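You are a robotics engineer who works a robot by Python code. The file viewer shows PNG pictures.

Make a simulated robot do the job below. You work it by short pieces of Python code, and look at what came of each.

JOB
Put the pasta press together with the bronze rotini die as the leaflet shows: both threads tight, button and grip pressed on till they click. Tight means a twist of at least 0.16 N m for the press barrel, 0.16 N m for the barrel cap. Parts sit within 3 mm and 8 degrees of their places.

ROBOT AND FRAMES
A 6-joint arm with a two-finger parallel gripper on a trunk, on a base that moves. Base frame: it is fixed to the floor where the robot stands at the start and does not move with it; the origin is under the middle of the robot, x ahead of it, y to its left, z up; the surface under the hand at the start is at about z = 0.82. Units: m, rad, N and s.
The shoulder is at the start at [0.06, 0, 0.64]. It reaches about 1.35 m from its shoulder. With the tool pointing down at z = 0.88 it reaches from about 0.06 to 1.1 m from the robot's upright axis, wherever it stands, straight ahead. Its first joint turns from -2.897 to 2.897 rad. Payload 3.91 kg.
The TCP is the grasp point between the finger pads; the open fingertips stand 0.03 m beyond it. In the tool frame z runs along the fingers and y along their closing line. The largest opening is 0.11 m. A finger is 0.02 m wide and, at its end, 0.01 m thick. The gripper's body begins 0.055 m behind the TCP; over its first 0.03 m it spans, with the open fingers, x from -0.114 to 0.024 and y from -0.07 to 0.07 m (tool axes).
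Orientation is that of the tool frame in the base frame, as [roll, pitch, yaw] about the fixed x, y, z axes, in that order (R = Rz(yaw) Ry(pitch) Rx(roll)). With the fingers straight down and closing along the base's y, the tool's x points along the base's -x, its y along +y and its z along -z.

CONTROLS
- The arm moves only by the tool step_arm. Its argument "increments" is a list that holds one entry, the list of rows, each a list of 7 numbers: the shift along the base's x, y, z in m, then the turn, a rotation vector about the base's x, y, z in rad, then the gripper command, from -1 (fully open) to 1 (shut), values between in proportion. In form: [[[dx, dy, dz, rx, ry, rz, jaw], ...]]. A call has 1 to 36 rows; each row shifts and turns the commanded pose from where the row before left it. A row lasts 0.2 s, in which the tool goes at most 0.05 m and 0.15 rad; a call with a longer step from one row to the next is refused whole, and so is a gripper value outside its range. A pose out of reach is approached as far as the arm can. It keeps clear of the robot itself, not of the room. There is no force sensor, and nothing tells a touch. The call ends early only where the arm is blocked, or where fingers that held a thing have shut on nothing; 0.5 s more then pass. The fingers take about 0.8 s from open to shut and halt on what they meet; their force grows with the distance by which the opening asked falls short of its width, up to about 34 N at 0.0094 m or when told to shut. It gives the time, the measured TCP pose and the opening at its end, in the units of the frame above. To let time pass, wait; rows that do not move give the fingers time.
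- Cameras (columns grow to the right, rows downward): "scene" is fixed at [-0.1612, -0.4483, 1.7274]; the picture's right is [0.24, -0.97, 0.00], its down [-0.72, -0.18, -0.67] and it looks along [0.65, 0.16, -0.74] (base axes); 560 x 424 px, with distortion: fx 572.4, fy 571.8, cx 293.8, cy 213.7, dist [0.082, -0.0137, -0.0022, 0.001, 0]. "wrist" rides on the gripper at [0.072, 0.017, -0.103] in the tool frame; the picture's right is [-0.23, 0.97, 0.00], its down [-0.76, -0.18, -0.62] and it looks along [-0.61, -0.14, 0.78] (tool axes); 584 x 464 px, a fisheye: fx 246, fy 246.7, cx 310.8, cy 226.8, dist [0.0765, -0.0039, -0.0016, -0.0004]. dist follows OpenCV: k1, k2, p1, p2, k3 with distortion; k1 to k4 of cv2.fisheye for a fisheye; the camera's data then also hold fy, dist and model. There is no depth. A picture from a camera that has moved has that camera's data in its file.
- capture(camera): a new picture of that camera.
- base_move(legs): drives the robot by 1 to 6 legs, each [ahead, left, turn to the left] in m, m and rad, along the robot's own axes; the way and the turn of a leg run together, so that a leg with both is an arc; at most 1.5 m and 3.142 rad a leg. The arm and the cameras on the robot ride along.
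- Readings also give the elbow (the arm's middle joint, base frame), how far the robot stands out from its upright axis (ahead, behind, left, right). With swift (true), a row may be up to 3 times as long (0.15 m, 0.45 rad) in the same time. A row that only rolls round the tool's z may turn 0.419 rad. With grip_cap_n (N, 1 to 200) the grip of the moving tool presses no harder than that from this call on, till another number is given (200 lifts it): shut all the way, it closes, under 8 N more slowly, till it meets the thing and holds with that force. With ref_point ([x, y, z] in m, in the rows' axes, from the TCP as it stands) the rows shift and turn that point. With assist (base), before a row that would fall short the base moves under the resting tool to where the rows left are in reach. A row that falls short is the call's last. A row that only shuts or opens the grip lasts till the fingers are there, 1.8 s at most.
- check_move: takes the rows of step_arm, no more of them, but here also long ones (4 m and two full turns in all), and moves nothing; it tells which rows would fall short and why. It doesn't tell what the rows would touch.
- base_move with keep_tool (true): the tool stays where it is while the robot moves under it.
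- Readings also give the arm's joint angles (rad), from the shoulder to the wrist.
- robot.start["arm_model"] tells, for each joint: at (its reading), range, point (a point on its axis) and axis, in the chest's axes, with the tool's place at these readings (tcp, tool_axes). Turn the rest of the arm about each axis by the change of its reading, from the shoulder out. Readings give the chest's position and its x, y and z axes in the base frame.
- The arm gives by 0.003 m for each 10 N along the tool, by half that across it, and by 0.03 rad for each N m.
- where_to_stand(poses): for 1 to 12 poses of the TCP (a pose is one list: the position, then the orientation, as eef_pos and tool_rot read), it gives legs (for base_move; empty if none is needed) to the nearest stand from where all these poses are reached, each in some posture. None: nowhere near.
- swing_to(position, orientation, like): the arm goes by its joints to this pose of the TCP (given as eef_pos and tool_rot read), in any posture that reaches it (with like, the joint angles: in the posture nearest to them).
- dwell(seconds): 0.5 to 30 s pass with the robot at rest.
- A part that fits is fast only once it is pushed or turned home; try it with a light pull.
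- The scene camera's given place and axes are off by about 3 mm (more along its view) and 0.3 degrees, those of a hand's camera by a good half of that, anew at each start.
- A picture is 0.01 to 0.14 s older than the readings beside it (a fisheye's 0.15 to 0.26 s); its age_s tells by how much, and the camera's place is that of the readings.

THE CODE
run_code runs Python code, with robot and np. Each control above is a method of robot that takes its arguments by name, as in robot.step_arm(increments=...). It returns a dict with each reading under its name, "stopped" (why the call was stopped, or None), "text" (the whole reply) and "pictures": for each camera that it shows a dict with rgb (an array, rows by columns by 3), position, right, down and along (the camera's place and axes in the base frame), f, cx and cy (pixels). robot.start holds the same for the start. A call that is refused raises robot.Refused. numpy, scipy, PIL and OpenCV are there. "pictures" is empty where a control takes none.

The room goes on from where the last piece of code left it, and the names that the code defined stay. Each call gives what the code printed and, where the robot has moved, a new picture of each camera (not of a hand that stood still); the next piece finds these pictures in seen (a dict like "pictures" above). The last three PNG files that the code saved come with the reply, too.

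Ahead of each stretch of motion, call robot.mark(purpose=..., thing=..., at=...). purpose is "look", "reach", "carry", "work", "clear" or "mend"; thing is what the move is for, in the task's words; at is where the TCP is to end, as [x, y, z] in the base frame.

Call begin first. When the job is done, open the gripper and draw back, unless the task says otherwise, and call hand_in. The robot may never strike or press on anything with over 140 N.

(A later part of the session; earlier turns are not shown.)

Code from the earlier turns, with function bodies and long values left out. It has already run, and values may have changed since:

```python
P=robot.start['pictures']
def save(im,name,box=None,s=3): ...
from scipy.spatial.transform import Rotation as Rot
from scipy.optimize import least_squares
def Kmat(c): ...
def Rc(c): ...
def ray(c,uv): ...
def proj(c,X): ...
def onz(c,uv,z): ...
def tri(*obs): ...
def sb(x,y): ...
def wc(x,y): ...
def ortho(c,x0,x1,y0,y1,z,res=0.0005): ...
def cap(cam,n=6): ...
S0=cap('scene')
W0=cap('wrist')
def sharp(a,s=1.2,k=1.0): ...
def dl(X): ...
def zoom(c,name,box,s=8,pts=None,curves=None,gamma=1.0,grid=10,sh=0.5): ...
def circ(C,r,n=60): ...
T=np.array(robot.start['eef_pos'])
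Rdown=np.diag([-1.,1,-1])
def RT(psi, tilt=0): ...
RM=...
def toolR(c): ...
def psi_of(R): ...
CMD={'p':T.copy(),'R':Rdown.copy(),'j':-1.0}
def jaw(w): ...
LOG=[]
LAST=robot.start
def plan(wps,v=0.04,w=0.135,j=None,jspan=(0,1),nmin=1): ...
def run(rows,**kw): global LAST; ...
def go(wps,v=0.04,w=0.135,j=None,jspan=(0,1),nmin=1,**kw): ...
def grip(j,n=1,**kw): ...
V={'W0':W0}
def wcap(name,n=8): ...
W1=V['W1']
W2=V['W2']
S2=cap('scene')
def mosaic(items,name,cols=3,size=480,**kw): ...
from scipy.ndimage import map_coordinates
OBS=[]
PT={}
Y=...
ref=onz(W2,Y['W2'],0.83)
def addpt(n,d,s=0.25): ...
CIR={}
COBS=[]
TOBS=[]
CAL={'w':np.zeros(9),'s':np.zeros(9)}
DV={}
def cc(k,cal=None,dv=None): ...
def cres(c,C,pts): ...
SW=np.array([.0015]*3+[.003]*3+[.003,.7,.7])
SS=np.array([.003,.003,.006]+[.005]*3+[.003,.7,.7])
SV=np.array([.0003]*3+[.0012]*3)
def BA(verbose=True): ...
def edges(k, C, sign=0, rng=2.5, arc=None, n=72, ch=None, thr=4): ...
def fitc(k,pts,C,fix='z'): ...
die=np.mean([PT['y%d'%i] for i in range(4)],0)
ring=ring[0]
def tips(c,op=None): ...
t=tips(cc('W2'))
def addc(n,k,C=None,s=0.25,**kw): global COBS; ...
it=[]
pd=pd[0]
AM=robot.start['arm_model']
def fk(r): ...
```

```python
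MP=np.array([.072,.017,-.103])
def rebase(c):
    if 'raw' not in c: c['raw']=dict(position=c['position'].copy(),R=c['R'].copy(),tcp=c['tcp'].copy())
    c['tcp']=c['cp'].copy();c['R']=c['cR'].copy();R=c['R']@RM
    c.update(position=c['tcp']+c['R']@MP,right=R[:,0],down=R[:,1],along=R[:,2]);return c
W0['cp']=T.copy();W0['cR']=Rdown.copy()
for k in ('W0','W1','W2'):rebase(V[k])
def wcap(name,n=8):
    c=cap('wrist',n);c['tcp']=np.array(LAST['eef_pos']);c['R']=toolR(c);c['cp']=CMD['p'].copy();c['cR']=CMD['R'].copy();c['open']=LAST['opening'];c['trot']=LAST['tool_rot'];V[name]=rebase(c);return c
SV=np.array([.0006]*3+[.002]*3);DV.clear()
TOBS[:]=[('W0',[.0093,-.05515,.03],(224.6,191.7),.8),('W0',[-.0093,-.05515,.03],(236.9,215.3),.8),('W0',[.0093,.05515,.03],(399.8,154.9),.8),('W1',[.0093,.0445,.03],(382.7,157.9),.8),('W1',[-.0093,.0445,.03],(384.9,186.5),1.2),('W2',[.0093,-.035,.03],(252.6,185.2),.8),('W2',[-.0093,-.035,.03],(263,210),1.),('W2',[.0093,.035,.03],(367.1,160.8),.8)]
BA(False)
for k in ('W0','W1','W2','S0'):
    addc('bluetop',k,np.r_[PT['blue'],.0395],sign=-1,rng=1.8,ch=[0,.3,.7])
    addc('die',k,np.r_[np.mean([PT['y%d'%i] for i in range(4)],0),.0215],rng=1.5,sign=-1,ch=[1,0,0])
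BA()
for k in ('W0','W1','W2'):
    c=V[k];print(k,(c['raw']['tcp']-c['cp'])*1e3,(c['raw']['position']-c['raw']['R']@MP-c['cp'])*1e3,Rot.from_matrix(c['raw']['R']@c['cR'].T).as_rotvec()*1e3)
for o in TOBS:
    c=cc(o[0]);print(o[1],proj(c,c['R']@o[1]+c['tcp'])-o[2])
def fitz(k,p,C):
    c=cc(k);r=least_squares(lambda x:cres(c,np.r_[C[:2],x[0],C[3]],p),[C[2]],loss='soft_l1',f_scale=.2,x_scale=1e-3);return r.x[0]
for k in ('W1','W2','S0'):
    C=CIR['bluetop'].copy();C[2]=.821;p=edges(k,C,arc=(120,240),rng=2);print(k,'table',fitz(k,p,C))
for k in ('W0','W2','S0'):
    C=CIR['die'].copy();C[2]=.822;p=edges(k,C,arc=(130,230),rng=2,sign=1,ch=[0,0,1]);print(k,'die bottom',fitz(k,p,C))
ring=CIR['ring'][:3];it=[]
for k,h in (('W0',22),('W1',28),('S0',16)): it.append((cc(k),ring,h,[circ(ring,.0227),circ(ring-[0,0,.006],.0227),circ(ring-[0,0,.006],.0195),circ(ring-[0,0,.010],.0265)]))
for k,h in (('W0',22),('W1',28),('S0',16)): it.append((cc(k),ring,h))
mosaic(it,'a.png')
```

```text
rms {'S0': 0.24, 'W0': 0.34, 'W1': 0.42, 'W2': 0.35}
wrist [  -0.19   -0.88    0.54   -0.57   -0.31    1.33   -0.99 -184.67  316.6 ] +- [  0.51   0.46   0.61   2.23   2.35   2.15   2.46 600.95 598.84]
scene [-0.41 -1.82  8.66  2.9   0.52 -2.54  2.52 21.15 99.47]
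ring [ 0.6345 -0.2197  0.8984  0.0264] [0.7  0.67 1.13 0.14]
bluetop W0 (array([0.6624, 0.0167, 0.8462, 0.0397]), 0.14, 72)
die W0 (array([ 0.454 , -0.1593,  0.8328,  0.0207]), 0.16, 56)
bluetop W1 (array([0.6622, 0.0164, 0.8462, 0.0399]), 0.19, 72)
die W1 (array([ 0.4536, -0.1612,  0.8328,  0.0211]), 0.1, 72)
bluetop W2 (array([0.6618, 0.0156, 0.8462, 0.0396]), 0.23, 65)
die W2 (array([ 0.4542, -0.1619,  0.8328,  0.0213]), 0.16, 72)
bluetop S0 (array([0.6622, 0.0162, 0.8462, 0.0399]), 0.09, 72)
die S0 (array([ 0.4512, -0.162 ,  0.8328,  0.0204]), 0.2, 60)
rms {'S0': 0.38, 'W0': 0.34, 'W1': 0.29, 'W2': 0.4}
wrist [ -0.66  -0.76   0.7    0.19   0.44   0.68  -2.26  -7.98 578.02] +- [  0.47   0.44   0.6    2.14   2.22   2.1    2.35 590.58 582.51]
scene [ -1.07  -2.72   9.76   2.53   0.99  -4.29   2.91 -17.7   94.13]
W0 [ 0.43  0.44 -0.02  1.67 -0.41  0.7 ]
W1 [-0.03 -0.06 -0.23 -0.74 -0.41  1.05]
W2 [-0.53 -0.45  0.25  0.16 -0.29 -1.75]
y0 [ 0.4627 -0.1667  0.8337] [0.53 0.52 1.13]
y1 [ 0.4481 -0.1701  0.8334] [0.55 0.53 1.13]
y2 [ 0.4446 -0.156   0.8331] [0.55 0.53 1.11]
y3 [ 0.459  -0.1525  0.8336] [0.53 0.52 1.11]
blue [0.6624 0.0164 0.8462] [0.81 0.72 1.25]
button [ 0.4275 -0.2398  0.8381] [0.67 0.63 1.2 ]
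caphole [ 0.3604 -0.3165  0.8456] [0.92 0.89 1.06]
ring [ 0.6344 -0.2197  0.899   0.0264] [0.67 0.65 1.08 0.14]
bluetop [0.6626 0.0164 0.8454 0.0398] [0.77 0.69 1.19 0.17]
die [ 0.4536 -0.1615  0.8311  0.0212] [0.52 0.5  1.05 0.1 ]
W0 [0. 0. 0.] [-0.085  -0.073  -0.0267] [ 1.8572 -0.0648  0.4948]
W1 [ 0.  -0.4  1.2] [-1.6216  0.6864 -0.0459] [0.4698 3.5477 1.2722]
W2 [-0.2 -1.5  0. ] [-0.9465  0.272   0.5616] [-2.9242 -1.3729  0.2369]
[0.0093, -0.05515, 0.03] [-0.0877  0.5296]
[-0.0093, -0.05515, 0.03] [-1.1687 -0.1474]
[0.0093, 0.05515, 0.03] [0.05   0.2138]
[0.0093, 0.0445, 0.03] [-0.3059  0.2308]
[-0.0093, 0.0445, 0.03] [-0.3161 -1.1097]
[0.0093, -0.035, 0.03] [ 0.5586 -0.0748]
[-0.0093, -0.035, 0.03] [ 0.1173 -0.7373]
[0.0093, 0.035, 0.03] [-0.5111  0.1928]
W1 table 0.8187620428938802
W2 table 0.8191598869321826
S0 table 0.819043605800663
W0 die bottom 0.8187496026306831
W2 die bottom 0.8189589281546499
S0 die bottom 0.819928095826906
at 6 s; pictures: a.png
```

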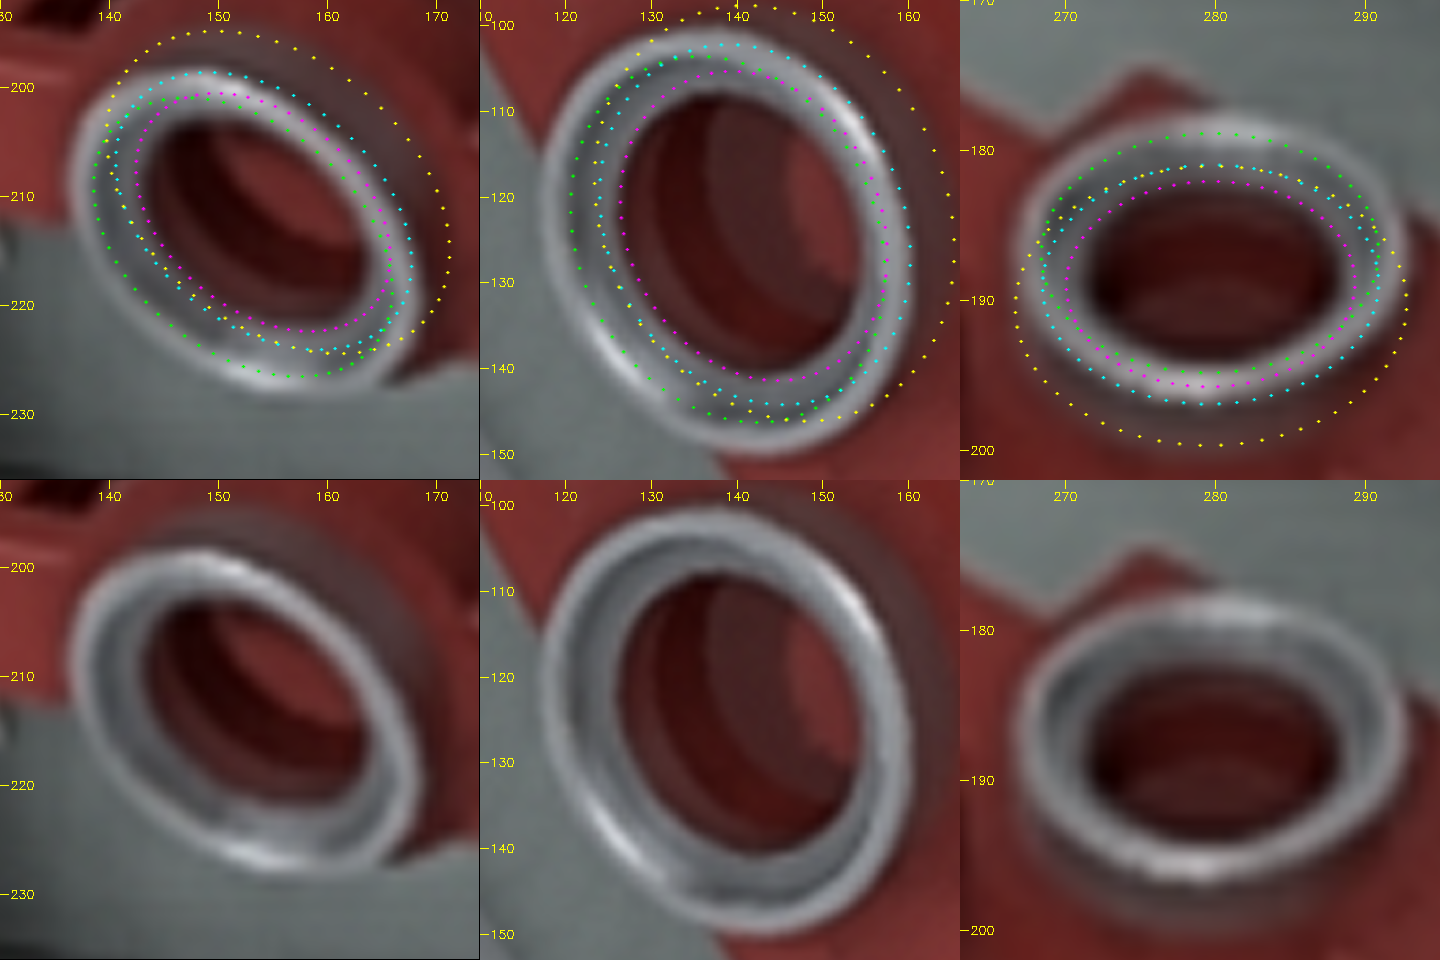

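```python
go([((0.4539,-0.1612,0.8555),RT(150))],v=0.015,j=jaw(0.058))
grip(1,grip_cap_n=18)
wcap('W3');c=cc('W3');die=CIR['die'][:3]
zoom(c,'a.png',(250,130,380,240),8,curves=[circ(die,.0212),np.array([PT['y%d'%i] for i in range(4)]),tips(c)])
```

```text
t 7.6 pos [ 0.4531 -0.1606  0.8551] err mm [-0.8  0.6 -0.4] rot mrad [-0.5  1.4  0.8] psi 150.0 open 0.0581 q7 -2.606
t 8.6 pos [ 0.4535 -0.1602  0.8549] err mm [-0.4  1.  -0.6] rot mrad [-0.4  3.4 -0. ] psi 150.0 open 0.043 q7 -2.604
at 9 s; pictures: scene, wrist, a.png
```

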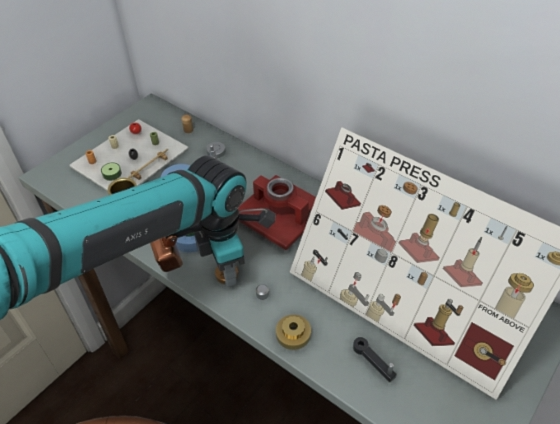

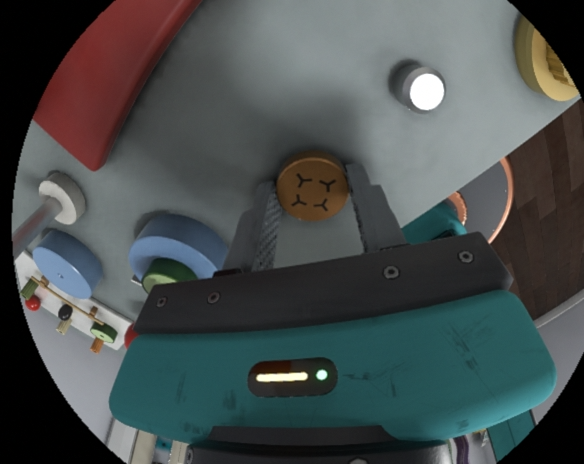

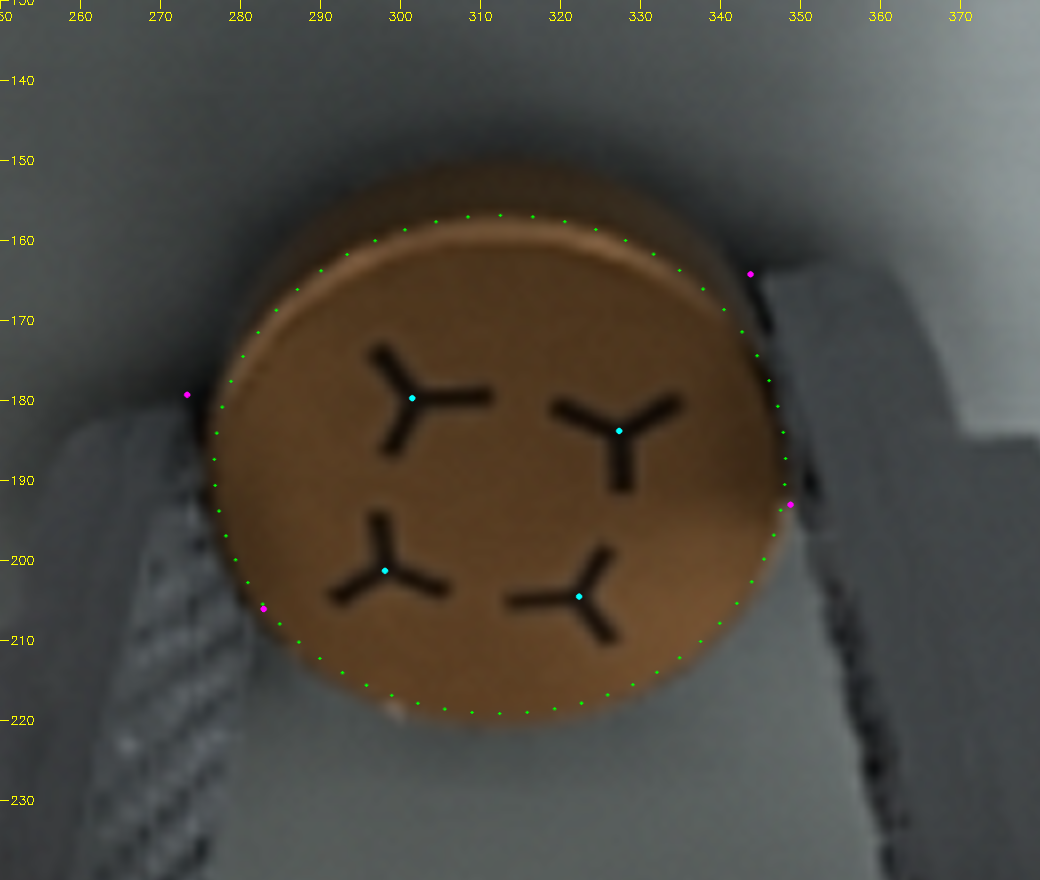

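```python
ring=CIR['ring'][:3].copy()
robot.mark(purpose='carry',thing='bronze rotini die',at=[ring[0],ring[1],0.931])
R=RT(157.8)
go([((0.465,-0.165,0.92),RT(151)),((0.53,-0.183,0.972),RT(155)),(np.r_[ring[:2],0.972]-R[:,0]*0.04,R)],v=0.035)
wcap('W4');c=cc('W4')
p=edges('W4',CIR['ring'],sign=-1,rng=3,ch=[0,.5,.5]);print(fitc('W4',p,CIR['ring']))
dloc=cc('W3')['R'].T@(np.array([PT['y%d'%i] for i in range(4)])-cc('W3')['tcp']).T
zoom(c,'a.png',(230,50,400,240),6,curves=[circ(ring,.0264),(c['R']@dloc).T+c['tcp']],pts=p)
```

```text
t 10.8 pos [ 0.6058 -0.1934  0.9715] err mm [-0.4 -2.  -0.5] rot mrad [ 1.7 -0.8  3.6] psi 158.0 open 0.043 q7 -2.697
(array([ 0.6357, -0.2185,  0.899 ,  0.0264]), 0.2, 58)
at 11 s; pictures: scene, wrist, a.png
```

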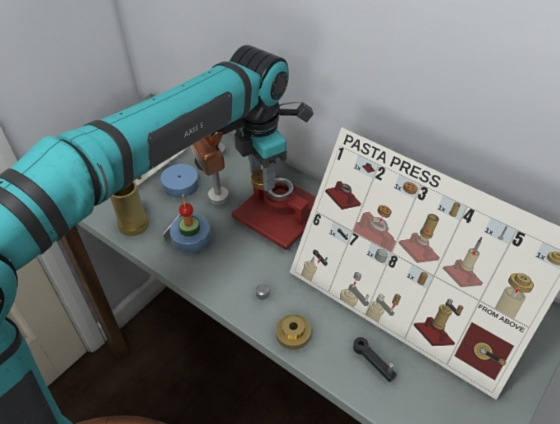

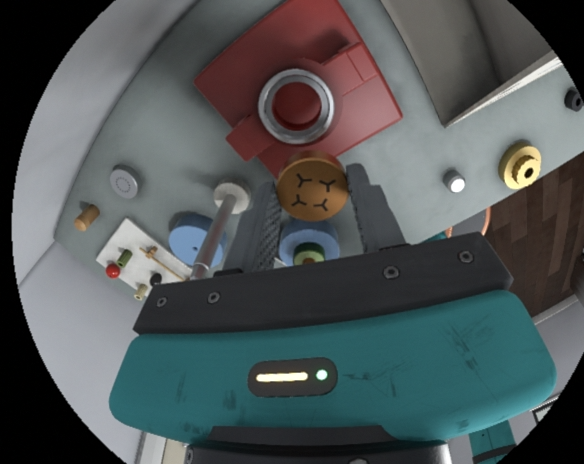

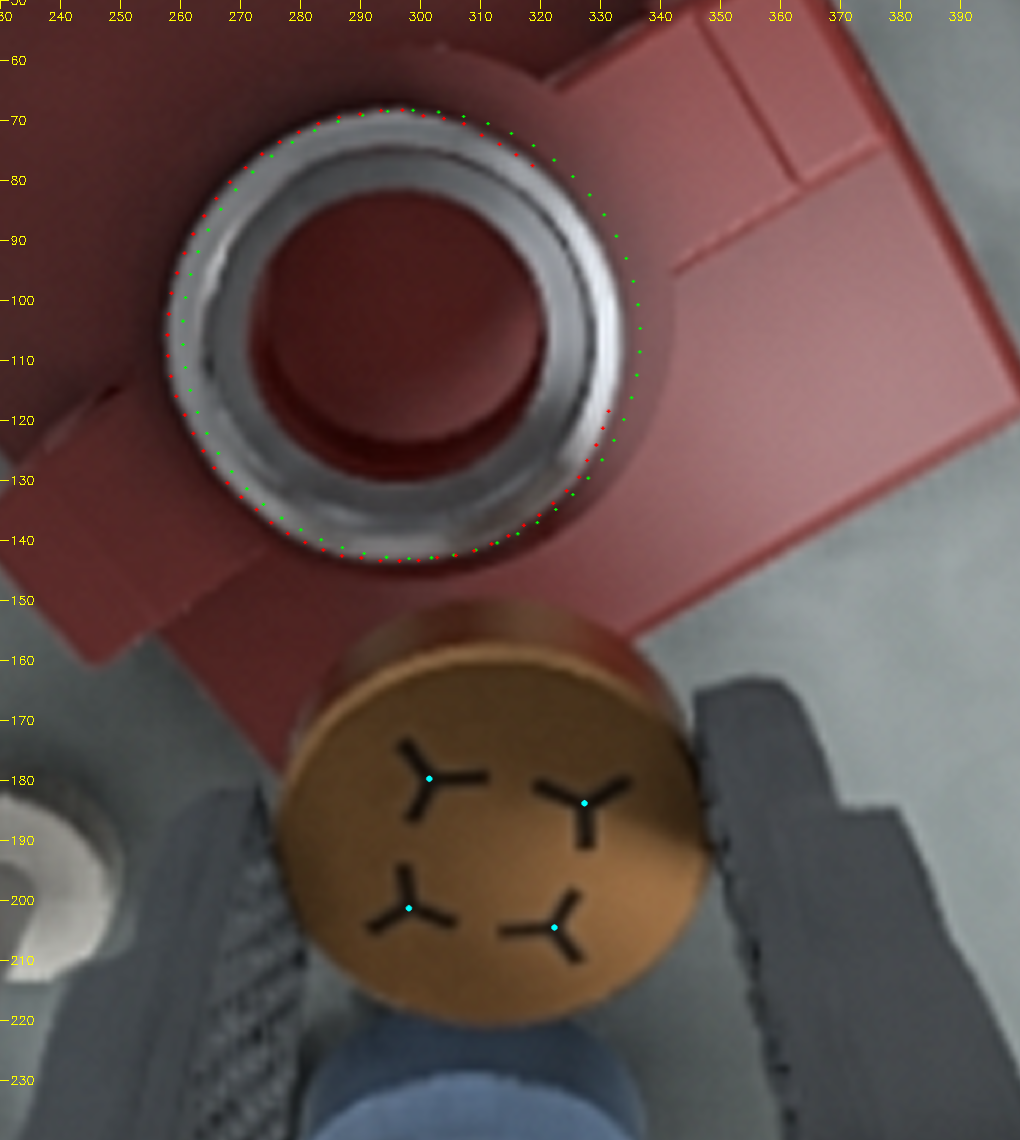

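```python
def blob(k,uv,h=4,sign=-1):
    g=V[k]['rgbf'].mean(2)*sign;x,y=int(round(uv[0])),int(round(uv[1]))
    a=g[y-h:y+h+1,x-h:x+h+1];bg=np.median(np.r_[a[0],a[-1],a[:,0],a[:,-1]]);w=np.clip((a-bg)/(a.max()-bg)-.3,0,.4)
    yy,xx=np.mgrid[y-h:y+h+1,x-h:x+h+1];return ((w*xx).sum()/w.sum(),(w*yy).sum()/w.sum())
addc('ring','W4',[0.6357,-0.2185,0.899,.0264],sign=-1,rng=2,ch=[0,.5,.5])
for k in ('W3','W4'):
    addc('bluetop',k,sign=-1,rng=3,ch=[0,.3,.7])
for k,h in (('W2',18),('W3',24),('W4',12)):
    b=blob(k,proj(cc(k),PT['button']),h,1);print(k,b,proj(cc(k),PT['button']))
    addc('btop',k,np.r_[onz(cc(k),b,PT['button'][2]),.0105],sign=-1,rng=2)
addpt('caphole',{'W4':blob('W4',proj(cc('W4'),PT['caphole']),8)},.4)
addpt('blue',{'W4':blob('W4',proj(cc('W4'),PT['blue']),5)},.5)
BA()
for k in ('W3','W4'):
    c=V[k];print(k,(c['raw']['tcp']-c['cp'])*1e3,(c['raw']['position']-c['raw']['R']@MP-c['cp'])*1e3,Rot.from_matrix(c['raw']['R']@c['cR'].T).as_rotvec()*1e3)
c=cc('W4');ring=CIR['ring'][:3]
C=np.r_[ring-[0,0,.005],.0178];p=edges('W4',C,sign=1,ch=[0,.5,.5]);print(fitc('W4',p,C))
mosaic([(c,ring,45,[circ(ring-[0,0,.005],.023),circ(ring,.0264)],p),(c,PT['button'],15,[PT['button']]),(c,PT['caphole'],28,[PT['caphole']]),(c,PT['blue'],30,[PT['blue']]),(c,(88,217),20),(c,(205,265),25)],'a.png')
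```

```text
ring W4 (array([ 0.6359, -0.2182,  0.899 ,  0.0262]), 0.3, 72)
bluetop W3 (array([0.6628, 0.0185, 0.8454, 0.0395]), 0.18, 61)
bluetop W4 (array([0.6649, 0.0158, 0.8454, 0.0395]), 0.17, 60)
W2 (np.float64(389.07828255344634), np.float64(76.9279241591192)) [389.0313  76.9159]
btop W2 (array([ 0.4274, -0.2398,  0.8381,  0.0092]), 0.04, 37)
W3 (np.float64(426.5414433333789), np.float64(91.40221750383716)) [428.6065  90.9495]
numpy/_core/fromnumeric.py:3860: RuntimeWarning: Mean of empty slice.
  return _methods._mean(a, axis=axis, dtype=dtype,
numpy/_core/_methods.py:144: RuntimeWarning: invalid value encountered in scalar divide
  ret = ret.dtype.type(ret / rcount)
btop W3 (array([ 0.4275, -0.2398,  0.8381,  0.0105]), nan, 0)
W4 (np.float64(457.35905710600446), np.float64(185.20769174079285)) [459.7626 186.385 ]
btop W4 (array([ 0.4316, -0.2389,  0.8381,  0.0092]), 0.07, 72)
Traceback (most recent call last):
  File "code15", line 14, in <module>
    BA()
    ~~^^
  File "code9", line 65, in BA
    r=fv(k,x);I=idx(k);J=np.zeros((len(r),len(I)))
  File "code9", line 52, in fv
    if o[0]==k:r.append(cres(c,ci[o[1]],o[2])/o[3]*np.sqrt(min(1,5/len(o[2]))))
                                                                 ~^~~~~~~~~~
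ZeroDivisionError: division by zero
at 11 s; pictures: none, as the robot has not moved
```

```python
for k,h in (('W2',18),('W3',24),('W4',12)):
    b=blob(k,proj(cc(k),PT['button']),h,1)
    addc('btop',k,np.r_[onz(cc(k),b,PT['button'][2]),.0092],sign=-1,rng=2)
BA()
def rawdev(k):
    c=V[k];print(k,'eef',(c['raw']['tcp']-c['cp'])*1e3,'cam',(c['raw']['position']-c['raw']['R']@MP-c['cp'])*1e3,Rot.from_matrix(c['raw']['R']@c['cR'].T).as_rotvec()*1e3,Rot.from_matrix(Rot.from_euler('xyz',c['trot']).as_matrix()@c['cR'].T).as_rotvec()*1e3)
rawdev('W3');rawdev('W4')
c=cc('W4');ring=CIR['ring'][:3]
C=np.r_[ring-[0,0,.005],.0178];p=edges('W4',C,sign=1,ch=[0,.5,.5]);print(fitc('W4',p,C))
mosaic([(c,ring,45,[circ(ring-[0,0,.005],.023),circ(ring,.0264)],p),(c,PT['button'],15,[PT['button']]),(c,PT['caphole'],28,[PT['caphole']]),(c,PT['blue'],30,[PT['blue']]),(c,(88,217),20),(c,(205,265),25)],'a.png')
```

```text
btop W2 (array([ 0.4274, -0.2398,  0.8381,  0.0091]), 0.08, 72)
btop W3 (array([ 0.4281, -0.239 ,  0.8381,  0.009 ]), 0.07, 72)
btop W4 (array([ 0.4315, -0.2389,  0.8381,  0.0092]), 0.1, 72)
rms {'S0': 0.39, 'W0': 0.36, 'W1': 0.3, 'W2': 0.34, 'W3': 0.29, 'W4': 0.59}
wrist [  -0.58   -0.75    0.75    0.74    0.42   -0.34   -2.02 -171.8   458.95] +- [  0.42   0.38   0.56   1.99   2.04   1.96   1.93 564.09 541.42]
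scene [ -0.87  -2.5   10.29   3.15   0.33  -6.29   3.15  17.73 126.56]
W0 [ 0.42  0.8  -0.03  2.39  0.2   0.97]
W1 [ 0.28  0.33 -0.29 -0.77  0.04  1.76]
W2 [-0.04 -0.06  0.38 -0.51  0.01 -1.38]
W3 [ 0.4  -0.38 -0.49  0.07  0.62 -2.54]
W4 [-1.19 -0.75  0.44  2.15 -0.9   1.95]
y0 [ 0.4631 -0.1663  0.8336] [0.43 0.43 0.91]
y1 [ 0.4485 -0.1697  0.8333] [0.45 0.44 0.91]
y2 [ 0.4449 -0.1556  0.8331] [0.45 0.45 0.89]
y3 [ 0.4593 -0.1521  0.8336] [0.43 0.44 0.89]
blue [0.662  0.017  0.8467] [0.63 0.62 0.94]
button [ 0.4279 -0.2395  0.838 ] [0.55 0.49 0.99]
caphole [ 0.361  -0.3163  0.8458] [0.76 0.69 0.86]
ring [ 0.6347 -0.2187  0.8991  0.0263] [0.43 0.44 0.75 0.1 ]
bluetop [0.6628 0.0173 0.8452 0.0397] [0.57 0.59 0.87 0.13]
die [ 0.4539 -0.1611  0.8311  0.0212] [0.42 0.41 0.82 0.09]
btop [ 0.4265 -0.2398  0.8339  0.0093] [0.59 0.46 1.07 0.07]
W3 eef [-0.4  1.  -0.6] cam [-0.2235 -0.2631  0.2738] [-0.435   3.437  -0.0357] [-0.5664  4.0726 -2.7172]
W4 eef [-0.3727 -2.0357 -0.5   ] cam [-0.0966 -1.405   1.2726] [ 1.6727 -0.8454  3.649 ] [-0.2899 -1.1257  0.1438]
(array([ 0.6345, -0.2188,  0.8941,  0.0178]), 0.07, 72)
at 11 s; pictures: a.png
```

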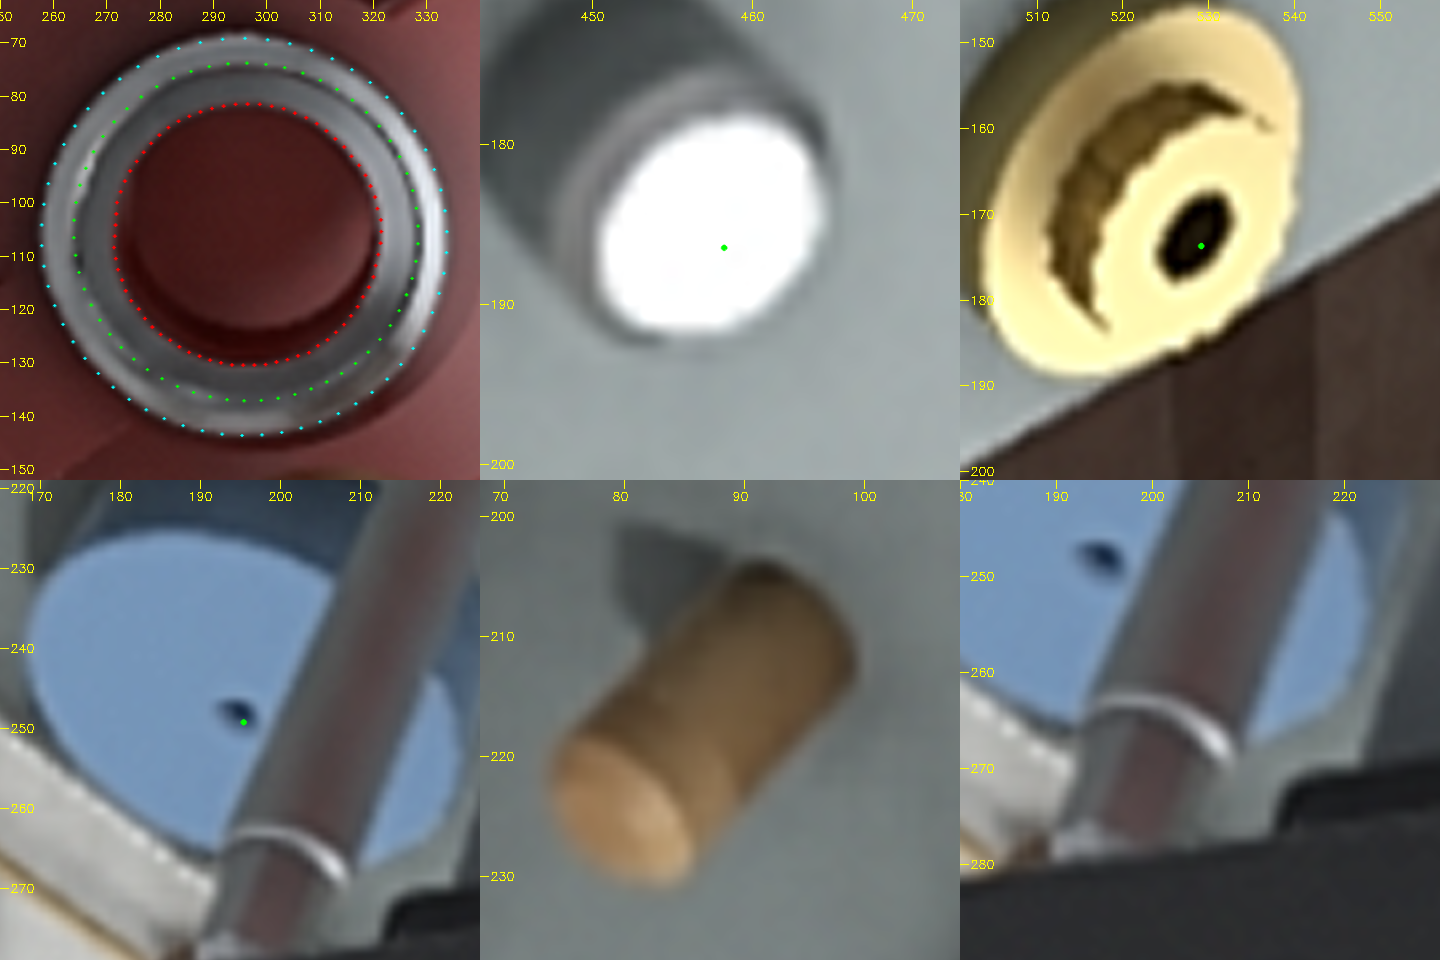

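```python
for k in ('W3','W4'):
    o=[o for o in COBS if o[0]==k and o[1]=='btop'][0]
    addpt('button',{k:proj(cc(k),fitc(k,o[2],CIR['btop'])[0][:3])},.2)
SV=np.array([.001]*3+[.003]*3)
BA()
def rel(k,X):
    c=cc(k);return c['R'].T@(np.array(X)-c['tcp'])
def incmd(k,X):
    # where world point X lies in command space, as seen from view k (translation offset only)
    return np.array(X)-DV[k][:3]
print(incmd('W4',CIR['ring'][:3]),dloc.mean(1))
```

```text
rms {'S0': 0.39, 'W0': 0.36, 'W1': 0.3, 'W2': 0.36, 'W3': 0.29, 'W4': 0.62}
wrist [  -0.35   -0.82    0.72    0.35    0.05    0.78   -1.85 -231.42  288.43] +- [  0.44   0.42   0.58   2.1    2.15   2.09   2.07 578.57 557.59]
scene [ -0.55  -1.82   8.37   3.3    0.3   -4.88   2.61  15.89 135.19]
W0 [ 0.54  1.15 -0.03  3.08  0.04  0.45]
W1 [ 0.16  0.47 -0.51 -0.74 -0.51  1.45]
W2 [-0.07 -0.1   0.41 -1.37 -0.49 -1.01]
W3 [ 0.2  -0.53 -0.55  0.29  0.66 -2.43]
W4 [-1.12 -1.12  0.72  2.35 -0.32  1.6 ]
y0 [ 0.463  -0.166   0.8327] [0.59 0.58 1.1 ]
y1 [ 0.4484 -0.1695  0.8324] [0.61 0.58 1.1 ]
y2 [ 0.4448 -0.1553  0.8322] [0.61 0.59 1.08]
y3 [ 0.4593 -0.1518  0.8327] [0.59 0.58 1.08]
blue [0.6625 0.0173 0.8463] [0.84 0.84 1.16]
button [ 0.4276 -0.2397  0.8363] [0.7  0.62 1.08]
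caphole [ 0.3604 -0.3166  0.8454] [0.93 0.85 1.09]
ring [ 0.6348 -0.2189  0.8986  0.0264] [0.62 0.61 0.93 0.11]
bluetop [0.6633 0.0176 0.8449 0.0398] [0.79 0.82 1.1  0.16]
die [ 0.4539 -0.1609  0.8302  0.0213] [0.58 0.56 1.02 0.1 ]
btop [ 0.4268 -0.2398  0.8348  0.0092] [0.72 0.62 1.18 0.08]
[ 0.6359 -0.2178  0.8979] [-0.0001  0.0003  0.022 ]
at 11 s; pictures: none, as the robot has not moved
```

```python
R=RT(157.8)
go([((0.631,-0.2135,0.955),R),((0.6357,-0.2181,0.939),R)],v=0.015)
wcap('W5');rawdev('W5');c=cc('W5')
def locate(k,its=2,use=('bluetop','btop','caphole')):
    if 'bluetop' in use: addc('bluetop',k,sign=-1,rng=3,ch=[0,.3,.7])
    if 'btop' in use:
        b=blob(k,proj(cc(k),PT['button']),13,1);addc('btop',k,np.r_[onz(cc(k),b,CIR['btop'][2]),.0092],sign=-1,rng=2)
    if 'caphole' in use: addpt('caphole',{k:blob(k,proj(cc(k),PT['caphole']),8)},.4)
locate('W5')
p=edges('W5',CIR['ring'],sign=-1,rng=3,ch=[0,.5,.5],arc=(120,240),n=120);print(fitc('W5',p,CIR['ring'],'zr'))
zoom(c,'a.png',(250,120,380,240),8,curves=[circ(np.r_[CMD['p'][:2],.8986],.0264),(c['R']@dloc).T+c['tcp']],pts=p,gamma=.7)
```

```text
t 12.3 pos [ 0.6341 -0.2183  0.9391] err mm [-1.6 -0.2  0.1] rot mrad [-1.6  2.   4. ] psi 158.0 open 0.043 q7 -2.717
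W5 eef [-1.6 -0.2  0.1] cam [-0.1418 -0.4224  0.7776] [-1.6232  2.0418  3.9858] [-2.5387  2.5421  2.1435]
bluetop W5 (array([0.6646, 0.0171, 0.8449, 0.0396]), 0.17, 31)
btop W5 (array([ 0.4293, -0.2384,  0.8348,  0.0097]), 0.11, 30)
(array([ 0.6359, -0.2194,  0.8986,  0.0264]), 0.07, 38)
at 12 s; pictures: scene, wrist, a.png
```

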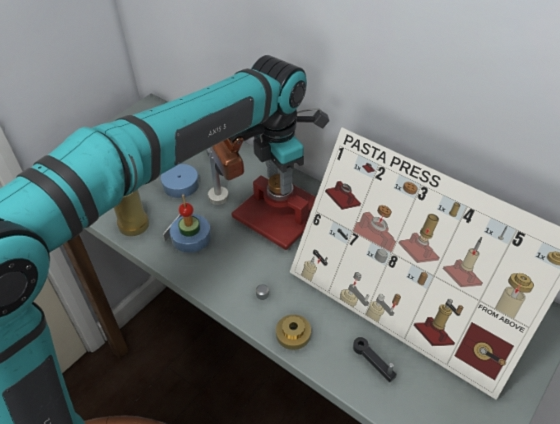

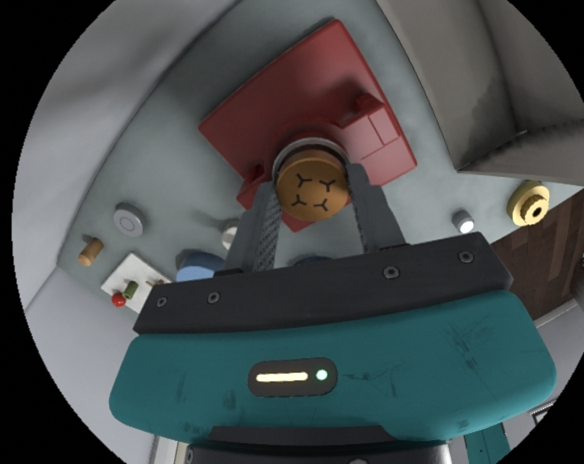

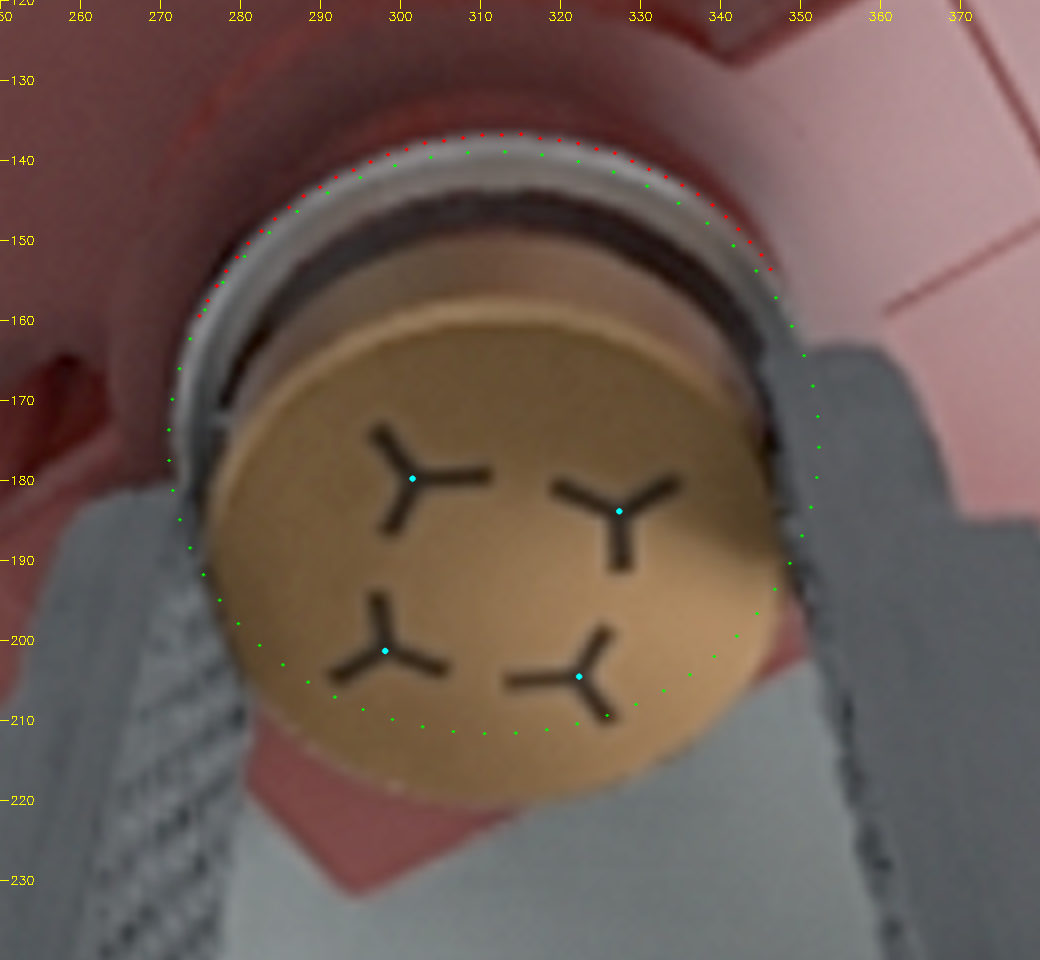

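```python
go([((0.6358,-0.2189,0.9365),R),((0.6358,-0.2189,0.930),R)],v=0.004)
wcap('W6');rawdev('W6');c=cc('W6')
p=edges('W6',CIR['ring'],sign=-1,rng=3,ch=[0,.5,.5],arc=(120,240),n=120);print(fitc('W6',p,CIR['ring'],'zr'))
zoom(c,'a.png',(250,120,380,240),8,curves=[circ(np.r_[CMD['p'][:2],.8986],.0264),(c['R']@dloc).T+c['tcp']],pts=p,gamma=.7)
# barrel from the early views
bt=tri((cc('S0'),(122.3,187.6)),(cc('W0'),(341,72.6)));print(bt);bt=bt[0]
C=np.r_[bt,.0265];p=edges('W0',C,sign=-1,ch=[1,0,-1],rng=3,arc=(-120,120));print(fitc('W0',p,C));C=fitc('W0',p,C)[0];bt=C[:3]
cv=[circ(bt,C[3]),circ(bt,.023),circ([*bt[:2],.8185],.0305),circ([*bt[:2],.833],.0305)]
mosaic([(cc('W0'),bt,40,cv),(cc('W1'),(380,220),42,cv),(cc('S0'),(128,207),32,cv),(cc('W0'),bt,40),(cc('W1'),(380,220),42),(cc('S0'),(128,207),32)],'b.png')
```

```text
t 13.4 pos [ 0.6349 -0.2198  0.9314] err mm [-0.9 -0.9  1.4] rot mrad [-3.   1.3  3.8] psi 158.0 open 0.043 q7 -2.719
W6 eef [-0.9 -0.9  1.4] cam [-0.3523 -0.1531  2.1643] [-2.9543  1.2755  3.8215] [-2.5387  2.5421  2.1435]
(array([ 0.6355, -0.2195,  0.8986,  0.0264]), 0.11, 39)
(array([0.5297, 0.0682, 0.9256]), [array([-0.3,  0.1]), array([-0.4,  0.4])])
(array([0.5299, 0.0687, 0.9256, 0.0275]), 0.05, 49)
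at 13 s; pictures: scene, wrist, a.png, b.png
```

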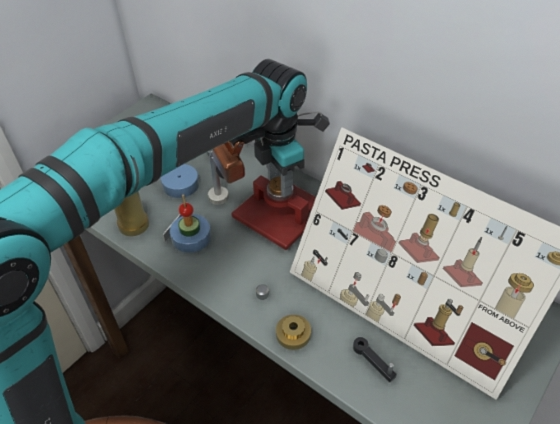

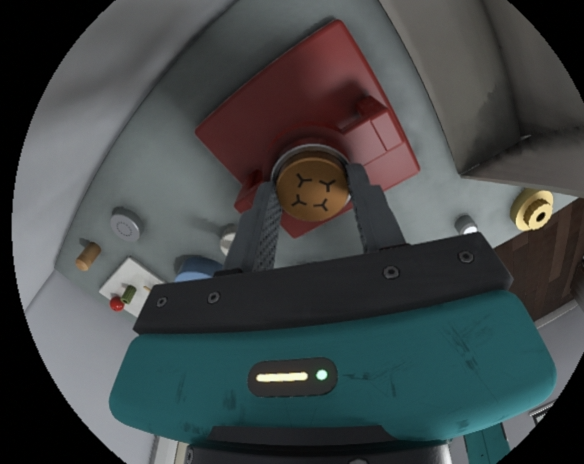

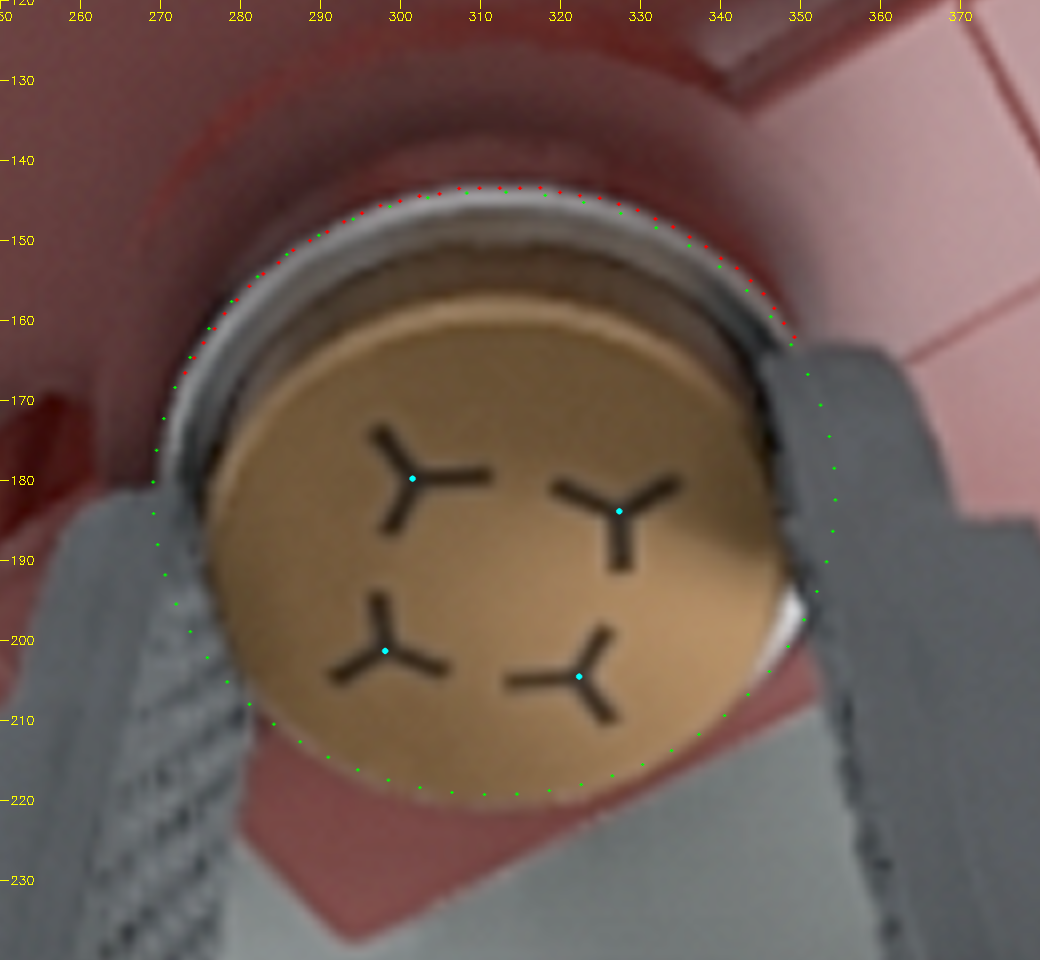

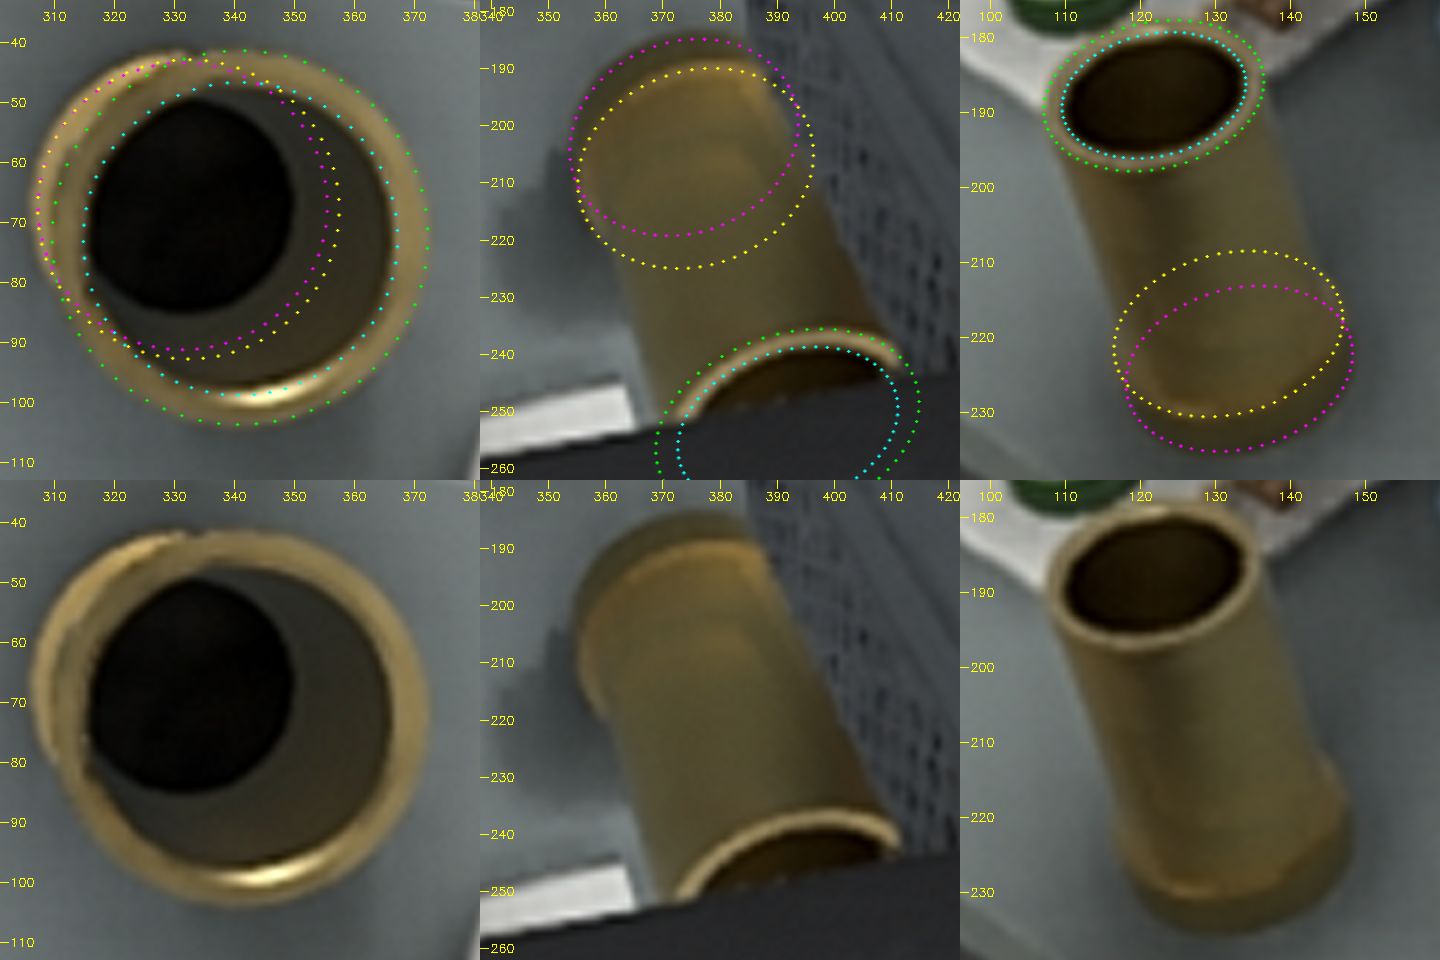

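```python
CIR['barrel']=C.copy()
robot.mark(purpose='clear',thing='bronze rotini die',at=[0.630,-0.212,0.985])
grip(jaw(0.06))
go([((0.6358,-0.2189,0.95),R),((0.630,-0.212,0.985),RT(159))],v=0.025,j=jaw(0.07))
wcap('W7')
robot.mark(purpose='reach',thing='press barrel',at=[0.5298,0.0685,0.915])
go([((0.60,-0.16,1.02),RT(162)),((0.545,0.02,1.02),RT(168)),((0.5298,0.0685,0.975),RT(170))],j=jaw(0.08))
wcap('W8');S3=cap('scene');V['S3']=S3
c=cc('W7');ring=CIR['ring'][:3]
yd=(cc('W6')['R']@dloc).T+cc('W6')['tcp']+[0,0,.0013]
cv=[circ(bt,.0272),circ([*bt[:2],.8185],.031)]
mosaic([(c,ring,50,[circ(np.r_[0.6357,-0.219,.8986],.0264),yd]),(cc('S3'),ring,22,[circ(ring+[0,0,.0085],.0215)]),(cc('W8'),bt-[0,0,.03],70,cv)],'a.png',gamma=.8)
```

```text
t 14.4 pos [ 0.6354 -0.2196  0.9296] err mm [-0.4 -0.7 -0.4] rot mrad [-1.9  2.9  2.4] psi 157.9 open 0.0597 q7 -2.719
t 15.6 pos [ 0.6297 -0.2123  0.9859] err mm [-0.3 -0.3  0.9] rot mrad [-0.6  2.6 -1.6] psi 158.9 open 0.0701 q7 -2.73
t 18.0 pos [0.528  0.0686 0.9745] err mm [-1.8  0.1 -0.5] rot mrad [-5.3  2.3  0.2] psi 170.0 open 0.0789 q7 -2.416
at 18 s; pictures: scene, wrist, a.png
```

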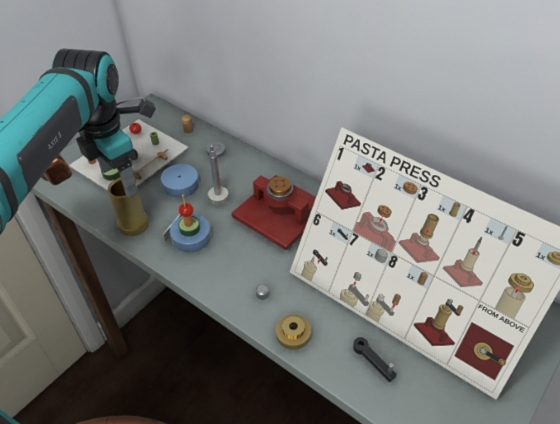

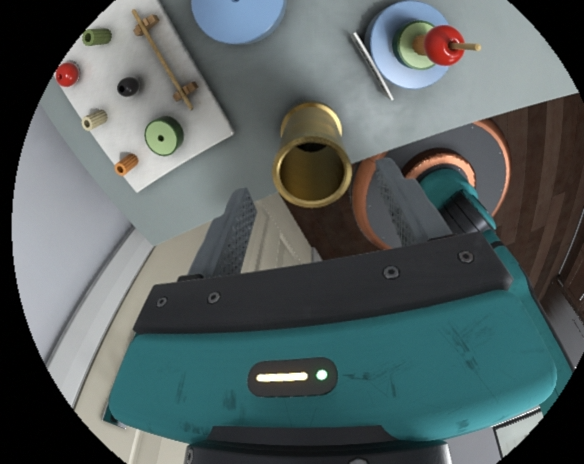

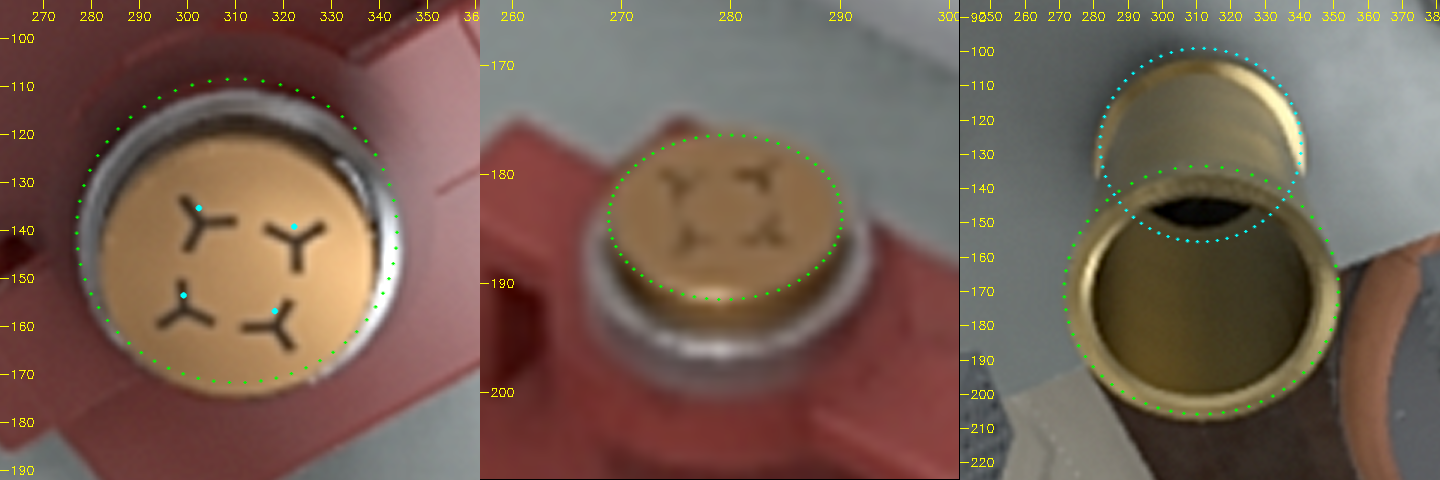

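```python
wcap('W8b');rawdev('W7');rawdev('W8');rawdev('W8b')
for k in ('W8','W8b'):
    C=np.r_[bt+R[:,0]*-.0015,.0272];p=edges(k,C,sign=-1,ch=[1,0,-1],rng=3,arc=(-125,125));print(fitc(k,p,C))
    C=np.r_[bt+R[:,0]*-.0015,.0226];p=edges(k,C,sign=1,rng=3);print(fitc(k,p,C))
addc('barrel','W8',np.r_[bt+R[:,0]*-.0015,.0272],sign=-1,ch=[1,0,-1],rng=3,arc=(-125,125))
addc('barrel','W0',sign=-1,ch=[1,0,-1],rng=3,arc=(-120,120))
for k,o in (('W8',-.0015),('W0',0),('S0',0)):addc('bore',k,np.r_[bt+R[:,0]*o,.0222],sign=1,rng=2)
addc('bore','W1',np.r_[bt,.0222],sign=1,rng=2,arc=(120,240))
addc('bluetop','W8',sign=-1,rng=4,ch=[-.5,0,1])
addpt('cuc',{'W0':blob('W0',(423,146)),'W8':blob('W8',(161,137.5),6),'S0':blob('S0',(110,168.5),3)})
addpt('tip',{'W0':(199.5,112.5),'W1':(326.8,182.5),'W8':(478,47),'S0':(182.5,195)},.6)
addpt('bc1',{'W0':(382.3,104.6),'W8':(233.5,132.5)},.6)
addpt('bc2',{'W0':(480.7,135.6),'W8':(138.5,191),'S0':(68.8,165)},.6)
addc('ring','W7',np.r_[CIR['ring'][:3]+R[:,0]*-.001,.0264],sign=-1,rng=3,ch=[0,.5,.5],arc=(70,290))
locate('W7')
addc('ring','W5',sign=-1,rng=3,ch=[0,.5,.5],arc=(120,240),n=120)
BA()
```

```text
W7 eef [-0.3 -0.3  0.9] cam [ 0.3407 -0.8234  1.5667] [-0.6065  2.5991 -1.6118] [-1.894   3.2125 -0.7987]
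W8 eef [-1.8  0.1 -0.5] cam [-0.9629  1.2312  0.3378] [-5.2682  2.2906  0.1527] [-2.4694  2.7945 -2.7849]
W8b eef [-1.8  0.1 -0.5] cam [-0.9629  1.2312  0.3378] [-5.2682  2.2906  0.1527] [-2.4694  2.7945 -2.7849]
(array([0.5288, 0.0697, 0.9256, 0.0273]), 0.11, 51)
(array([0.5294, 0.0692, 0.9256, 0.0221]), 0.14, 72)
(array([0.5288, 0.0697, 0.9256, 0.0273]), 0.14, 51)
(array([0.5293, 0.0692, 0.9256, 0.0221]), 0.14, 72)
barrel W8 (array([0.5288, 0.0697, 0.9256, 0.0273]), 0.11, 51)
barrel W0 (array([0.5299, 0.0687, 0.9256, 0.0275]), 0.04, 49)
bore W8 (array([0.5293, 0.0692, 0.9256, 0.0221]), 0.09, 65)
bore W0 (array([0.53  , 0.0686, 0.9256, 0.0225]), 0.09, 68)
bore S0 (array([0.5296, 0.0686, 0.9256, 0.0221]), 0.16, 72)
bore W1 (array([0.5287, 0.071 , 0.9256, 0.0241]), 0.1, 25)
bluetop W8 (array([0.6626, 0.0197, 0.8449, 0.0396]), 0.08, 35)
ring W7 (array([ 0.6342, -0.2174,  0.8986,  0.0267]), 0.18, 44)
bluetop W7 (array([0.6632, 0.0223, 0.8449, 0.0398]), 0.31, 50)
btop W7 (array([ 0.4246, -0.2384,  0.8348,  0.0095]), 0.07, 72)
Traceback (most recent call last):
  File "code21", line 17, in <module>
    addc('ring','W5',sign=-1,rng=3,ch=[0,.5,.5],arc=(120,240),n=120)
    ~~~~^^^^^^^^^^^^^^^^^^^^^^^^^^^^^^^^^^^^^^^^^^^^^^^^^^^^^^^^^^^^
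TypeError: addc() got multiple values for argument 'n'
at 18 s; pictures: none, as the robot has not moved
```

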